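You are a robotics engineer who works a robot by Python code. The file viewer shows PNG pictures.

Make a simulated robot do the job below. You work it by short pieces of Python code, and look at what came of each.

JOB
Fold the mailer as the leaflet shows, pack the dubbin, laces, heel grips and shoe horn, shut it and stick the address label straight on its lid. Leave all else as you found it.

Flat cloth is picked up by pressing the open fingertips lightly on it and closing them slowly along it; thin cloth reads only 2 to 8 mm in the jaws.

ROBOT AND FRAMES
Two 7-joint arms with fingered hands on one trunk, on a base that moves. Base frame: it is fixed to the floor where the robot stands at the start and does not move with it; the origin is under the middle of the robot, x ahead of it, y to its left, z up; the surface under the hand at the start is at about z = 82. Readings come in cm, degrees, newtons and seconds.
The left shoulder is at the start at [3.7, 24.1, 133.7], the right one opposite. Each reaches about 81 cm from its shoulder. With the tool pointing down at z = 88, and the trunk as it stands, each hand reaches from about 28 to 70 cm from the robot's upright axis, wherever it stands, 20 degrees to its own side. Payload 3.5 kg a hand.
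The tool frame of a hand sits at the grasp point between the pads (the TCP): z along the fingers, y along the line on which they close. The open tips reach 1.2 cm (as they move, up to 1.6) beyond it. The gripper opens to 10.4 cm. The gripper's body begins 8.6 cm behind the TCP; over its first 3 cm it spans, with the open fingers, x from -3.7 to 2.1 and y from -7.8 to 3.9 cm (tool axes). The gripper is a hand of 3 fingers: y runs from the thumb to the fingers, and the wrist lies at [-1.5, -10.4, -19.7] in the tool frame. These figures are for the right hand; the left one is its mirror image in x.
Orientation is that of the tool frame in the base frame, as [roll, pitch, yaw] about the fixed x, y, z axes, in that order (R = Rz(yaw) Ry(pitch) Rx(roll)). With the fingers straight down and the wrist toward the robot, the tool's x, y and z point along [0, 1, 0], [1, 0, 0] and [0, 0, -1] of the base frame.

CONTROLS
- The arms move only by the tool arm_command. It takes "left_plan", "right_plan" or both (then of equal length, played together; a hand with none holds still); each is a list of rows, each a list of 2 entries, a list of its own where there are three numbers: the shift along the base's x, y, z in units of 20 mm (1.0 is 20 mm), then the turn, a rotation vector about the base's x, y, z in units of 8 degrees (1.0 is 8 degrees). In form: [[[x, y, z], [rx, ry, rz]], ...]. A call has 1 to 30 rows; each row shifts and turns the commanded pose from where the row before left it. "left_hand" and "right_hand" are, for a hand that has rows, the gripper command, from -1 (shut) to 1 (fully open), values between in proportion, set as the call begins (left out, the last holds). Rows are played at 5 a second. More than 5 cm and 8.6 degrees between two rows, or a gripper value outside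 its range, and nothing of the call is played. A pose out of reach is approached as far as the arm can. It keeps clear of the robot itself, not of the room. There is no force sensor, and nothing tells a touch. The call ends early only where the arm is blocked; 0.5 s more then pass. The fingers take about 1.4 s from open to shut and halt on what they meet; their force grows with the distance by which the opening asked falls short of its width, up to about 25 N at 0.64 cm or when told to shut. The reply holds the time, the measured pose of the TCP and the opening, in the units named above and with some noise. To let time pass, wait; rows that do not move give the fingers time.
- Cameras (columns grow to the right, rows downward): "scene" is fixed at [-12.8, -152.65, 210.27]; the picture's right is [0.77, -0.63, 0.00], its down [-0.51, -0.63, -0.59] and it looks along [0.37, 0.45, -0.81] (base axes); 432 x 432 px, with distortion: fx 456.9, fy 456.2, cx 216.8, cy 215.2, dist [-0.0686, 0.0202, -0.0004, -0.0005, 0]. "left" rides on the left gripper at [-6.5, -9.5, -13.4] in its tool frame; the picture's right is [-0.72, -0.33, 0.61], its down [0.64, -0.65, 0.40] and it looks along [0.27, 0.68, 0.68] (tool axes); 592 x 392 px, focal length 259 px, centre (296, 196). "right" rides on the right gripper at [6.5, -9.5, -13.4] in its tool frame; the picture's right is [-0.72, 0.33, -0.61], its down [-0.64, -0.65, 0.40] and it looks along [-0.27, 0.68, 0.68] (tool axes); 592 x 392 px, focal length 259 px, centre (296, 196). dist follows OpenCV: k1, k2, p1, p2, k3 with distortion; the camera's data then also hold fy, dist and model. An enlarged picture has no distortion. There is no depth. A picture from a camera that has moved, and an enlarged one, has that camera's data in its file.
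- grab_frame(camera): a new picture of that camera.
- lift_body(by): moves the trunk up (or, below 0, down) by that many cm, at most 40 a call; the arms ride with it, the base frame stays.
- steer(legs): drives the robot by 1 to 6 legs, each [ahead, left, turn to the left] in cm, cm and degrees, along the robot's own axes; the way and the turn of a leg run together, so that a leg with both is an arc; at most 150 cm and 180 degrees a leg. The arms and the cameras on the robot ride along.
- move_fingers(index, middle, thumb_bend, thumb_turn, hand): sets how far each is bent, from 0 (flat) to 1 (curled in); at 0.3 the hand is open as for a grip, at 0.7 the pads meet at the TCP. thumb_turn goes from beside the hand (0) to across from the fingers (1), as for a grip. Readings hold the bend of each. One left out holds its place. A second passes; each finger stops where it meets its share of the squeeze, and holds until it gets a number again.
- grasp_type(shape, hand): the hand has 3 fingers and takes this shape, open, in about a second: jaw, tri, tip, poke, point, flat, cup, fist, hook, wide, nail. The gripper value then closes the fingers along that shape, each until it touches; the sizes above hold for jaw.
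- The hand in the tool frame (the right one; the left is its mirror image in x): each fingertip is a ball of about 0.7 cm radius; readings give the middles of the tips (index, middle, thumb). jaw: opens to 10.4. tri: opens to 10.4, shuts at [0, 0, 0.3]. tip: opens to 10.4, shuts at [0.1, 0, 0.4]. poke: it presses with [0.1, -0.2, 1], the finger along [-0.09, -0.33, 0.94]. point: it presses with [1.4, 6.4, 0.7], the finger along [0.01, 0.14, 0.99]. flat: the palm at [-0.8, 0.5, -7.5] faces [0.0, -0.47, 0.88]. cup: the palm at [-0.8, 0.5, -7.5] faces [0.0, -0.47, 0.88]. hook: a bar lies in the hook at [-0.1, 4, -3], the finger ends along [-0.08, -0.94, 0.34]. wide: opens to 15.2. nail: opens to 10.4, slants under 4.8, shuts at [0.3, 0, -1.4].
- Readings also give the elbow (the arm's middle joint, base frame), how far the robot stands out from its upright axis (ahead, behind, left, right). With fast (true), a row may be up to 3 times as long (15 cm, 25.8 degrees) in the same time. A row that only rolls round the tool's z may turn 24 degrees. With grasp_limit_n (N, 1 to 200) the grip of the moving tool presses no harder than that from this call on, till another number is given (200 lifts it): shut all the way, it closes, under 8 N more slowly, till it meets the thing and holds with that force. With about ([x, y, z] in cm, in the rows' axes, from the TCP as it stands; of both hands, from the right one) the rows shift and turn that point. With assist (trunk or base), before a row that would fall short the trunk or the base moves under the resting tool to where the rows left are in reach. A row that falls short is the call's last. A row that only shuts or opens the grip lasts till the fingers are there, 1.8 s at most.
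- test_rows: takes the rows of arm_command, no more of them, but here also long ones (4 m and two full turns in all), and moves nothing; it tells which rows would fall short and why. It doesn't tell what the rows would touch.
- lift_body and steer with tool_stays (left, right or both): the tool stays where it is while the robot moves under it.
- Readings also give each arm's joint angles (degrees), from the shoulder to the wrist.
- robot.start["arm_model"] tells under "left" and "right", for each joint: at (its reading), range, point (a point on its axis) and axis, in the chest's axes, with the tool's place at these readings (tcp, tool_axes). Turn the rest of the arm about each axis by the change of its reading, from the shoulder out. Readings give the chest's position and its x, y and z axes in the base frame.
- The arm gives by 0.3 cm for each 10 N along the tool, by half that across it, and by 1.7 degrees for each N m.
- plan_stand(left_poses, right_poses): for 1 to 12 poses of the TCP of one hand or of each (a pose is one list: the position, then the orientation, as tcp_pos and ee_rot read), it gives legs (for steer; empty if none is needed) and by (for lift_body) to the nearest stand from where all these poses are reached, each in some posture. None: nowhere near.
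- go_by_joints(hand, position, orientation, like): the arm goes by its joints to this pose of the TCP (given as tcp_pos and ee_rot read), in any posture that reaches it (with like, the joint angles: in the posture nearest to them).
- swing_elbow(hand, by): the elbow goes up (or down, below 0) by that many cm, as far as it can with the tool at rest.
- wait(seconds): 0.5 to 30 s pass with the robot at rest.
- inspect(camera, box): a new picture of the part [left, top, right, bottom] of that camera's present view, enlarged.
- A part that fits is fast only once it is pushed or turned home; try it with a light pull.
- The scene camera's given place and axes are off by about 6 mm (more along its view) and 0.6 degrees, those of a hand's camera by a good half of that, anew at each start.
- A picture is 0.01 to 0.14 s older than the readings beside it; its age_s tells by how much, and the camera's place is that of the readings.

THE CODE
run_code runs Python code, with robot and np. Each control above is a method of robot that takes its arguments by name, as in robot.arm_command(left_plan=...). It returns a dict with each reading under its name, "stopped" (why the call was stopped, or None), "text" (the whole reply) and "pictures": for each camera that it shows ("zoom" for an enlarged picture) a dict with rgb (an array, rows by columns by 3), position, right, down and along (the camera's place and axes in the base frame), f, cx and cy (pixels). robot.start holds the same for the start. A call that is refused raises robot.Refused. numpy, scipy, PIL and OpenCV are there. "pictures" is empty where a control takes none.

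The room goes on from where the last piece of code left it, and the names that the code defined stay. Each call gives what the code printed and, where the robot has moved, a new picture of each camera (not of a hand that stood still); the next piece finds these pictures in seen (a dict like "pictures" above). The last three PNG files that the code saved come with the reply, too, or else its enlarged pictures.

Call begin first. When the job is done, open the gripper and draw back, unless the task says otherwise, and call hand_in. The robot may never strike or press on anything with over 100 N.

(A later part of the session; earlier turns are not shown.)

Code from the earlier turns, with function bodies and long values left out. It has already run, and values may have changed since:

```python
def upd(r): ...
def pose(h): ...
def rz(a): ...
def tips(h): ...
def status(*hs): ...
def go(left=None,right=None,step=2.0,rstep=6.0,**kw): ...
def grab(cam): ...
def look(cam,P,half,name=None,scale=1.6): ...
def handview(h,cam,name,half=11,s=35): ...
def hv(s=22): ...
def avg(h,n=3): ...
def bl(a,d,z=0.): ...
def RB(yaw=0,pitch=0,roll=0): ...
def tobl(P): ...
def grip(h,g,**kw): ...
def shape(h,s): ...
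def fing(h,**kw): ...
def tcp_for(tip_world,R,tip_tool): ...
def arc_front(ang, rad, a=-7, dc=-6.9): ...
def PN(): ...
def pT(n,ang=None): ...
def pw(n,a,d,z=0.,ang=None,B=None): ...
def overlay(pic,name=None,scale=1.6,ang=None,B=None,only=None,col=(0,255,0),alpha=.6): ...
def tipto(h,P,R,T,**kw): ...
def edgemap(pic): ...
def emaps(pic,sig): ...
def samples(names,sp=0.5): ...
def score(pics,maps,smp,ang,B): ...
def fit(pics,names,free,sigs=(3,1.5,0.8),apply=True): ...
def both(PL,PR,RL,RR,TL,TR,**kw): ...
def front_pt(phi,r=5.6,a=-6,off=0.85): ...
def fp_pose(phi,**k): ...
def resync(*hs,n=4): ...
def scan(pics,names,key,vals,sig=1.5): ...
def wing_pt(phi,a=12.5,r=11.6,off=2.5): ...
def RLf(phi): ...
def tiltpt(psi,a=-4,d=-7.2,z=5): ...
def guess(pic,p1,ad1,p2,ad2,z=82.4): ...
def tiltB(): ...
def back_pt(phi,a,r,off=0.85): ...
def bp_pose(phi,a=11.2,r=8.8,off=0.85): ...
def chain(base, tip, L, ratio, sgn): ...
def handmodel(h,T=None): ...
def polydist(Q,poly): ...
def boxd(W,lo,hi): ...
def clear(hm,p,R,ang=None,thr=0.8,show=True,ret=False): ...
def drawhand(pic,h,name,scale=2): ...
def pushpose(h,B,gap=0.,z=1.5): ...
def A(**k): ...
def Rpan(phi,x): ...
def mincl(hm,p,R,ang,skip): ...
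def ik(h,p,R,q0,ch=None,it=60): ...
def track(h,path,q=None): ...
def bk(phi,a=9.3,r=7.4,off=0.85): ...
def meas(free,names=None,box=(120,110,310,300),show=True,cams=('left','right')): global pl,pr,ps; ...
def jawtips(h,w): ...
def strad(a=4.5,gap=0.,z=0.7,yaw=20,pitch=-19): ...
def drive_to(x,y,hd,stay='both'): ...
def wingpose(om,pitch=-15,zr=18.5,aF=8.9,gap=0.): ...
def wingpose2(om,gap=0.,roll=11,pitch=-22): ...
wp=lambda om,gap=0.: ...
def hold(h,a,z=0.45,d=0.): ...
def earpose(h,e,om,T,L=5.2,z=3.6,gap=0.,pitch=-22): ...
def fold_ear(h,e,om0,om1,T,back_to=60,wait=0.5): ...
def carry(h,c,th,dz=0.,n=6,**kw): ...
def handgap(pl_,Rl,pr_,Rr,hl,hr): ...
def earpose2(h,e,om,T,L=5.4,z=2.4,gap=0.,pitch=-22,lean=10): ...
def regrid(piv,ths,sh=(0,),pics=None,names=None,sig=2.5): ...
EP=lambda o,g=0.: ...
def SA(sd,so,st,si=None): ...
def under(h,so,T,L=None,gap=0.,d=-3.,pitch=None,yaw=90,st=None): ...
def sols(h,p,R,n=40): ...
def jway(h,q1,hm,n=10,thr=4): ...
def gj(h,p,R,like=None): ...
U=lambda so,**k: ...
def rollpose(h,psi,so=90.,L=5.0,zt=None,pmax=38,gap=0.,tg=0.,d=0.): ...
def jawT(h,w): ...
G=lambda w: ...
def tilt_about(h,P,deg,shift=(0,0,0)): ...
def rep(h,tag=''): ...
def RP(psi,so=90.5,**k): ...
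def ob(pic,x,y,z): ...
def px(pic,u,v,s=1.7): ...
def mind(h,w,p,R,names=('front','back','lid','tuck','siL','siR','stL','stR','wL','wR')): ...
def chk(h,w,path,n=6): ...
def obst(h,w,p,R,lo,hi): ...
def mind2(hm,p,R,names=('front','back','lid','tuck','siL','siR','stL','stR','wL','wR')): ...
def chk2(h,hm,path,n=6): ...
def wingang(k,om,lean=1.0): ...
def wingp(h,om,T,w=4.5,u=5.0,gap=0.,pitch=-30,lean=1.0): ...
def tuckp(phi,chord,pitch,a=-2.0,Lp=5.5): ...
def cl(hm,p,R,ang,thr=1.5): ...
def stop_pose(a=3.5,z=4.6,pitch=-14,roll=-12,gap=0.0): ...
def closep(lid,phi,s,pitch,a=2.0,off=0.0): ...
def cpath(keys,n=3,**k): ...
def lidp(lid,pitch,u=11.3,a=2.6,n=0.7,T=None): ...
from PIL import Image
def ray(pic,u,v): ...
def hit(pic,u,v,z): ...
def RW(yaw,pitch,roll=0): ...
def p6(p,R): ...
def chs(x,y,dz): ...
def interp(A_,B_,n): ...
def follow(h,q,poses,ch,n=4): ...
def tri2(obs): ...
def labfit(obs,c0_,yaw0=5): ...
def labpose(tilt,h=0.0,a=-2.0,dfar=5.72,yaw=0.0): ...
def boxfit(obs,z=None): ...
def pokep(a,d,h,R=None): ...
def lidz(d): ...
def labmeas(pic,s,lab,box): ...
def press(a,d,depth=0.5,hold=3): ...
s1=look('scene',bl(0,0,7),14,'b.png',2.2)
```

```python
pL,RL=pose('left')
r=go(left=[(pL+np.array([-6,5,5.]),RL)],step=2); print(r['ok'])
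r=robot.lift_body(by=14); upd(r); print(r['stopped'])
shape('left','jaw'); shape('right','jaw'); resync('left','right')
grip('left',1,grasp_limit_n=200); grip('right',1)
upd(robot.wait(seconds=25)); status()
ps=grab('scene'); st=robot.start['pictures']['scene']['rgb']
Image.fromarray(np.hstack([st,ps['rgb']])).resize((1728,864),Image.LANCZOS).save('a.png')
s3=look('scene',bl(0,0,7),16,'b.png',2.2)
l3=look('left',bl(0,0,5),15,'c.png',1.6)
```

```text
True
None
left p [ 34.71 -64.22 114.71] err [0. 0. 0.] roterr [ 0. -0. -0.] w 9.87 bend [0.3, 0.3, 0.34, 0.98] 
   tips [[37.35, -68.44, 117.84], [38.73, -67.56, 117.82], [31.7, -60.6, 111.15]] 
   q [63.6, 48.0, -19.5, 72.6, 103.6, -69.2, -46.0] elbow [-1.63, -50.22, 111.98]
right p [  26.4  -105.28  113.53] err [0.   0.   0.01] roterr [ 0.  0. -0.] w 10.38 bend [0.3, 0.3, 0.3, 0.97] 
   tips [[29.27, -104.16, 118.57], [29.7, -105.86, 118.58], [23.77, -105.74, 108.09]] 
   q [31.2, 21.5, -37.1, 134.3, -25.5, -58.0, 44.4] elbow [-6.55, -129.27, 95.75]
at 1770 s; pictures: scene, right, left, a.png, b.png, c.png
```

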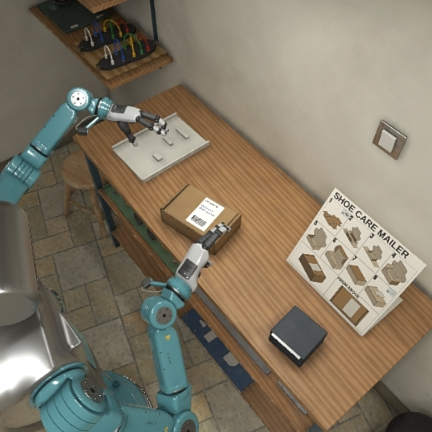

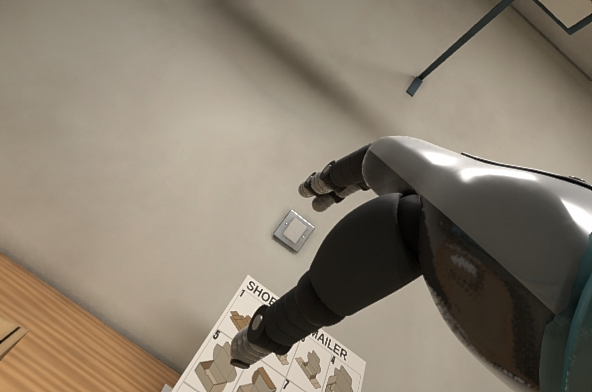

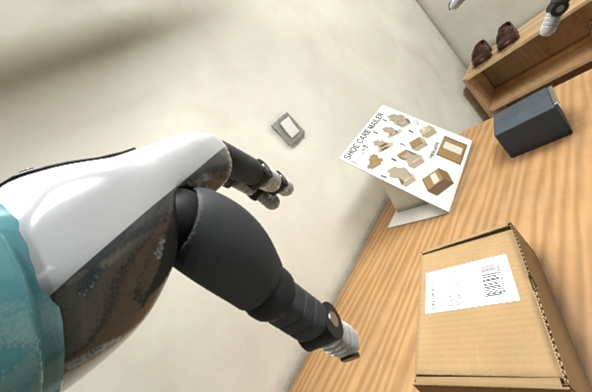

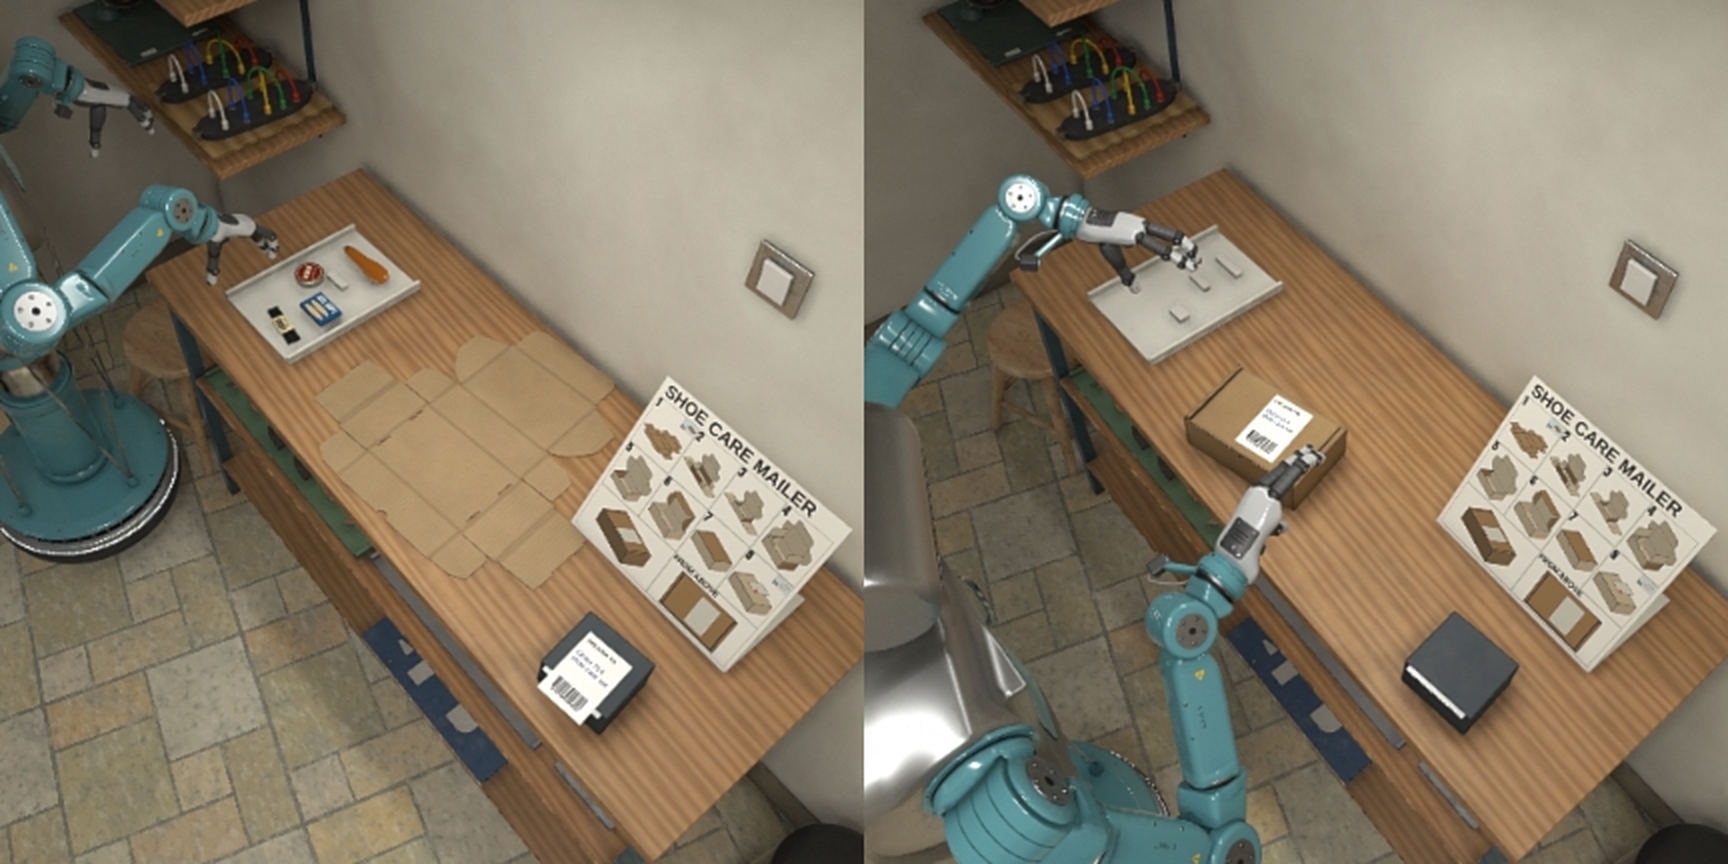

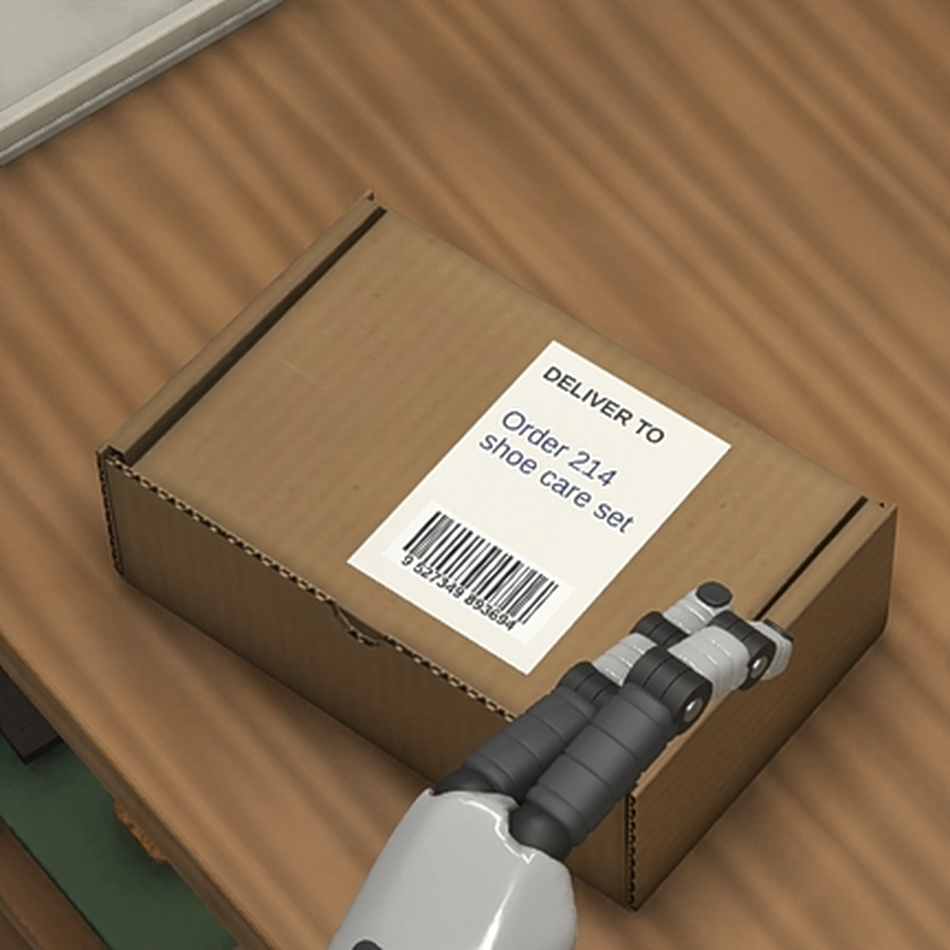

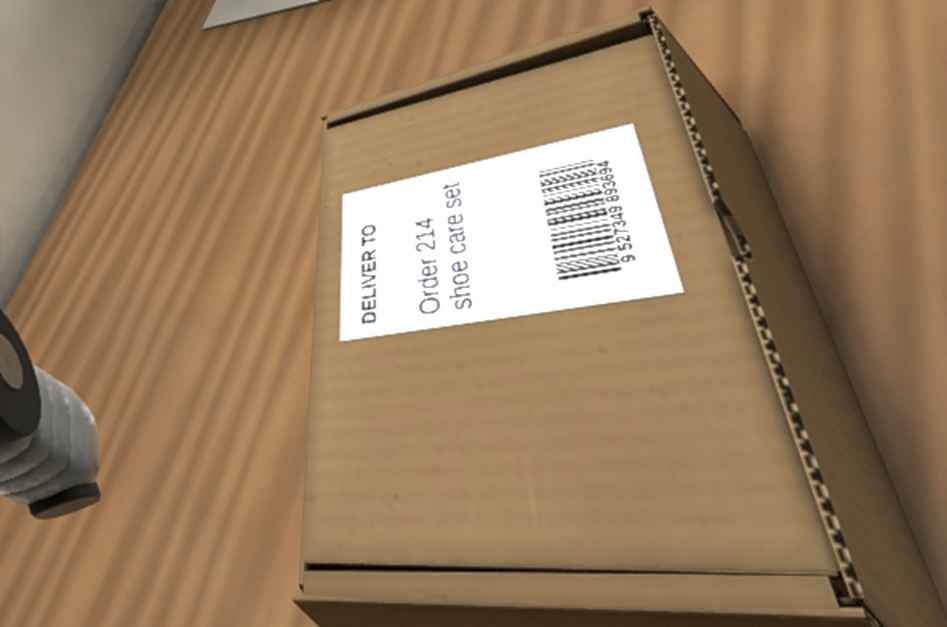

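Request:
hand_in()

```text
Handed in.
```

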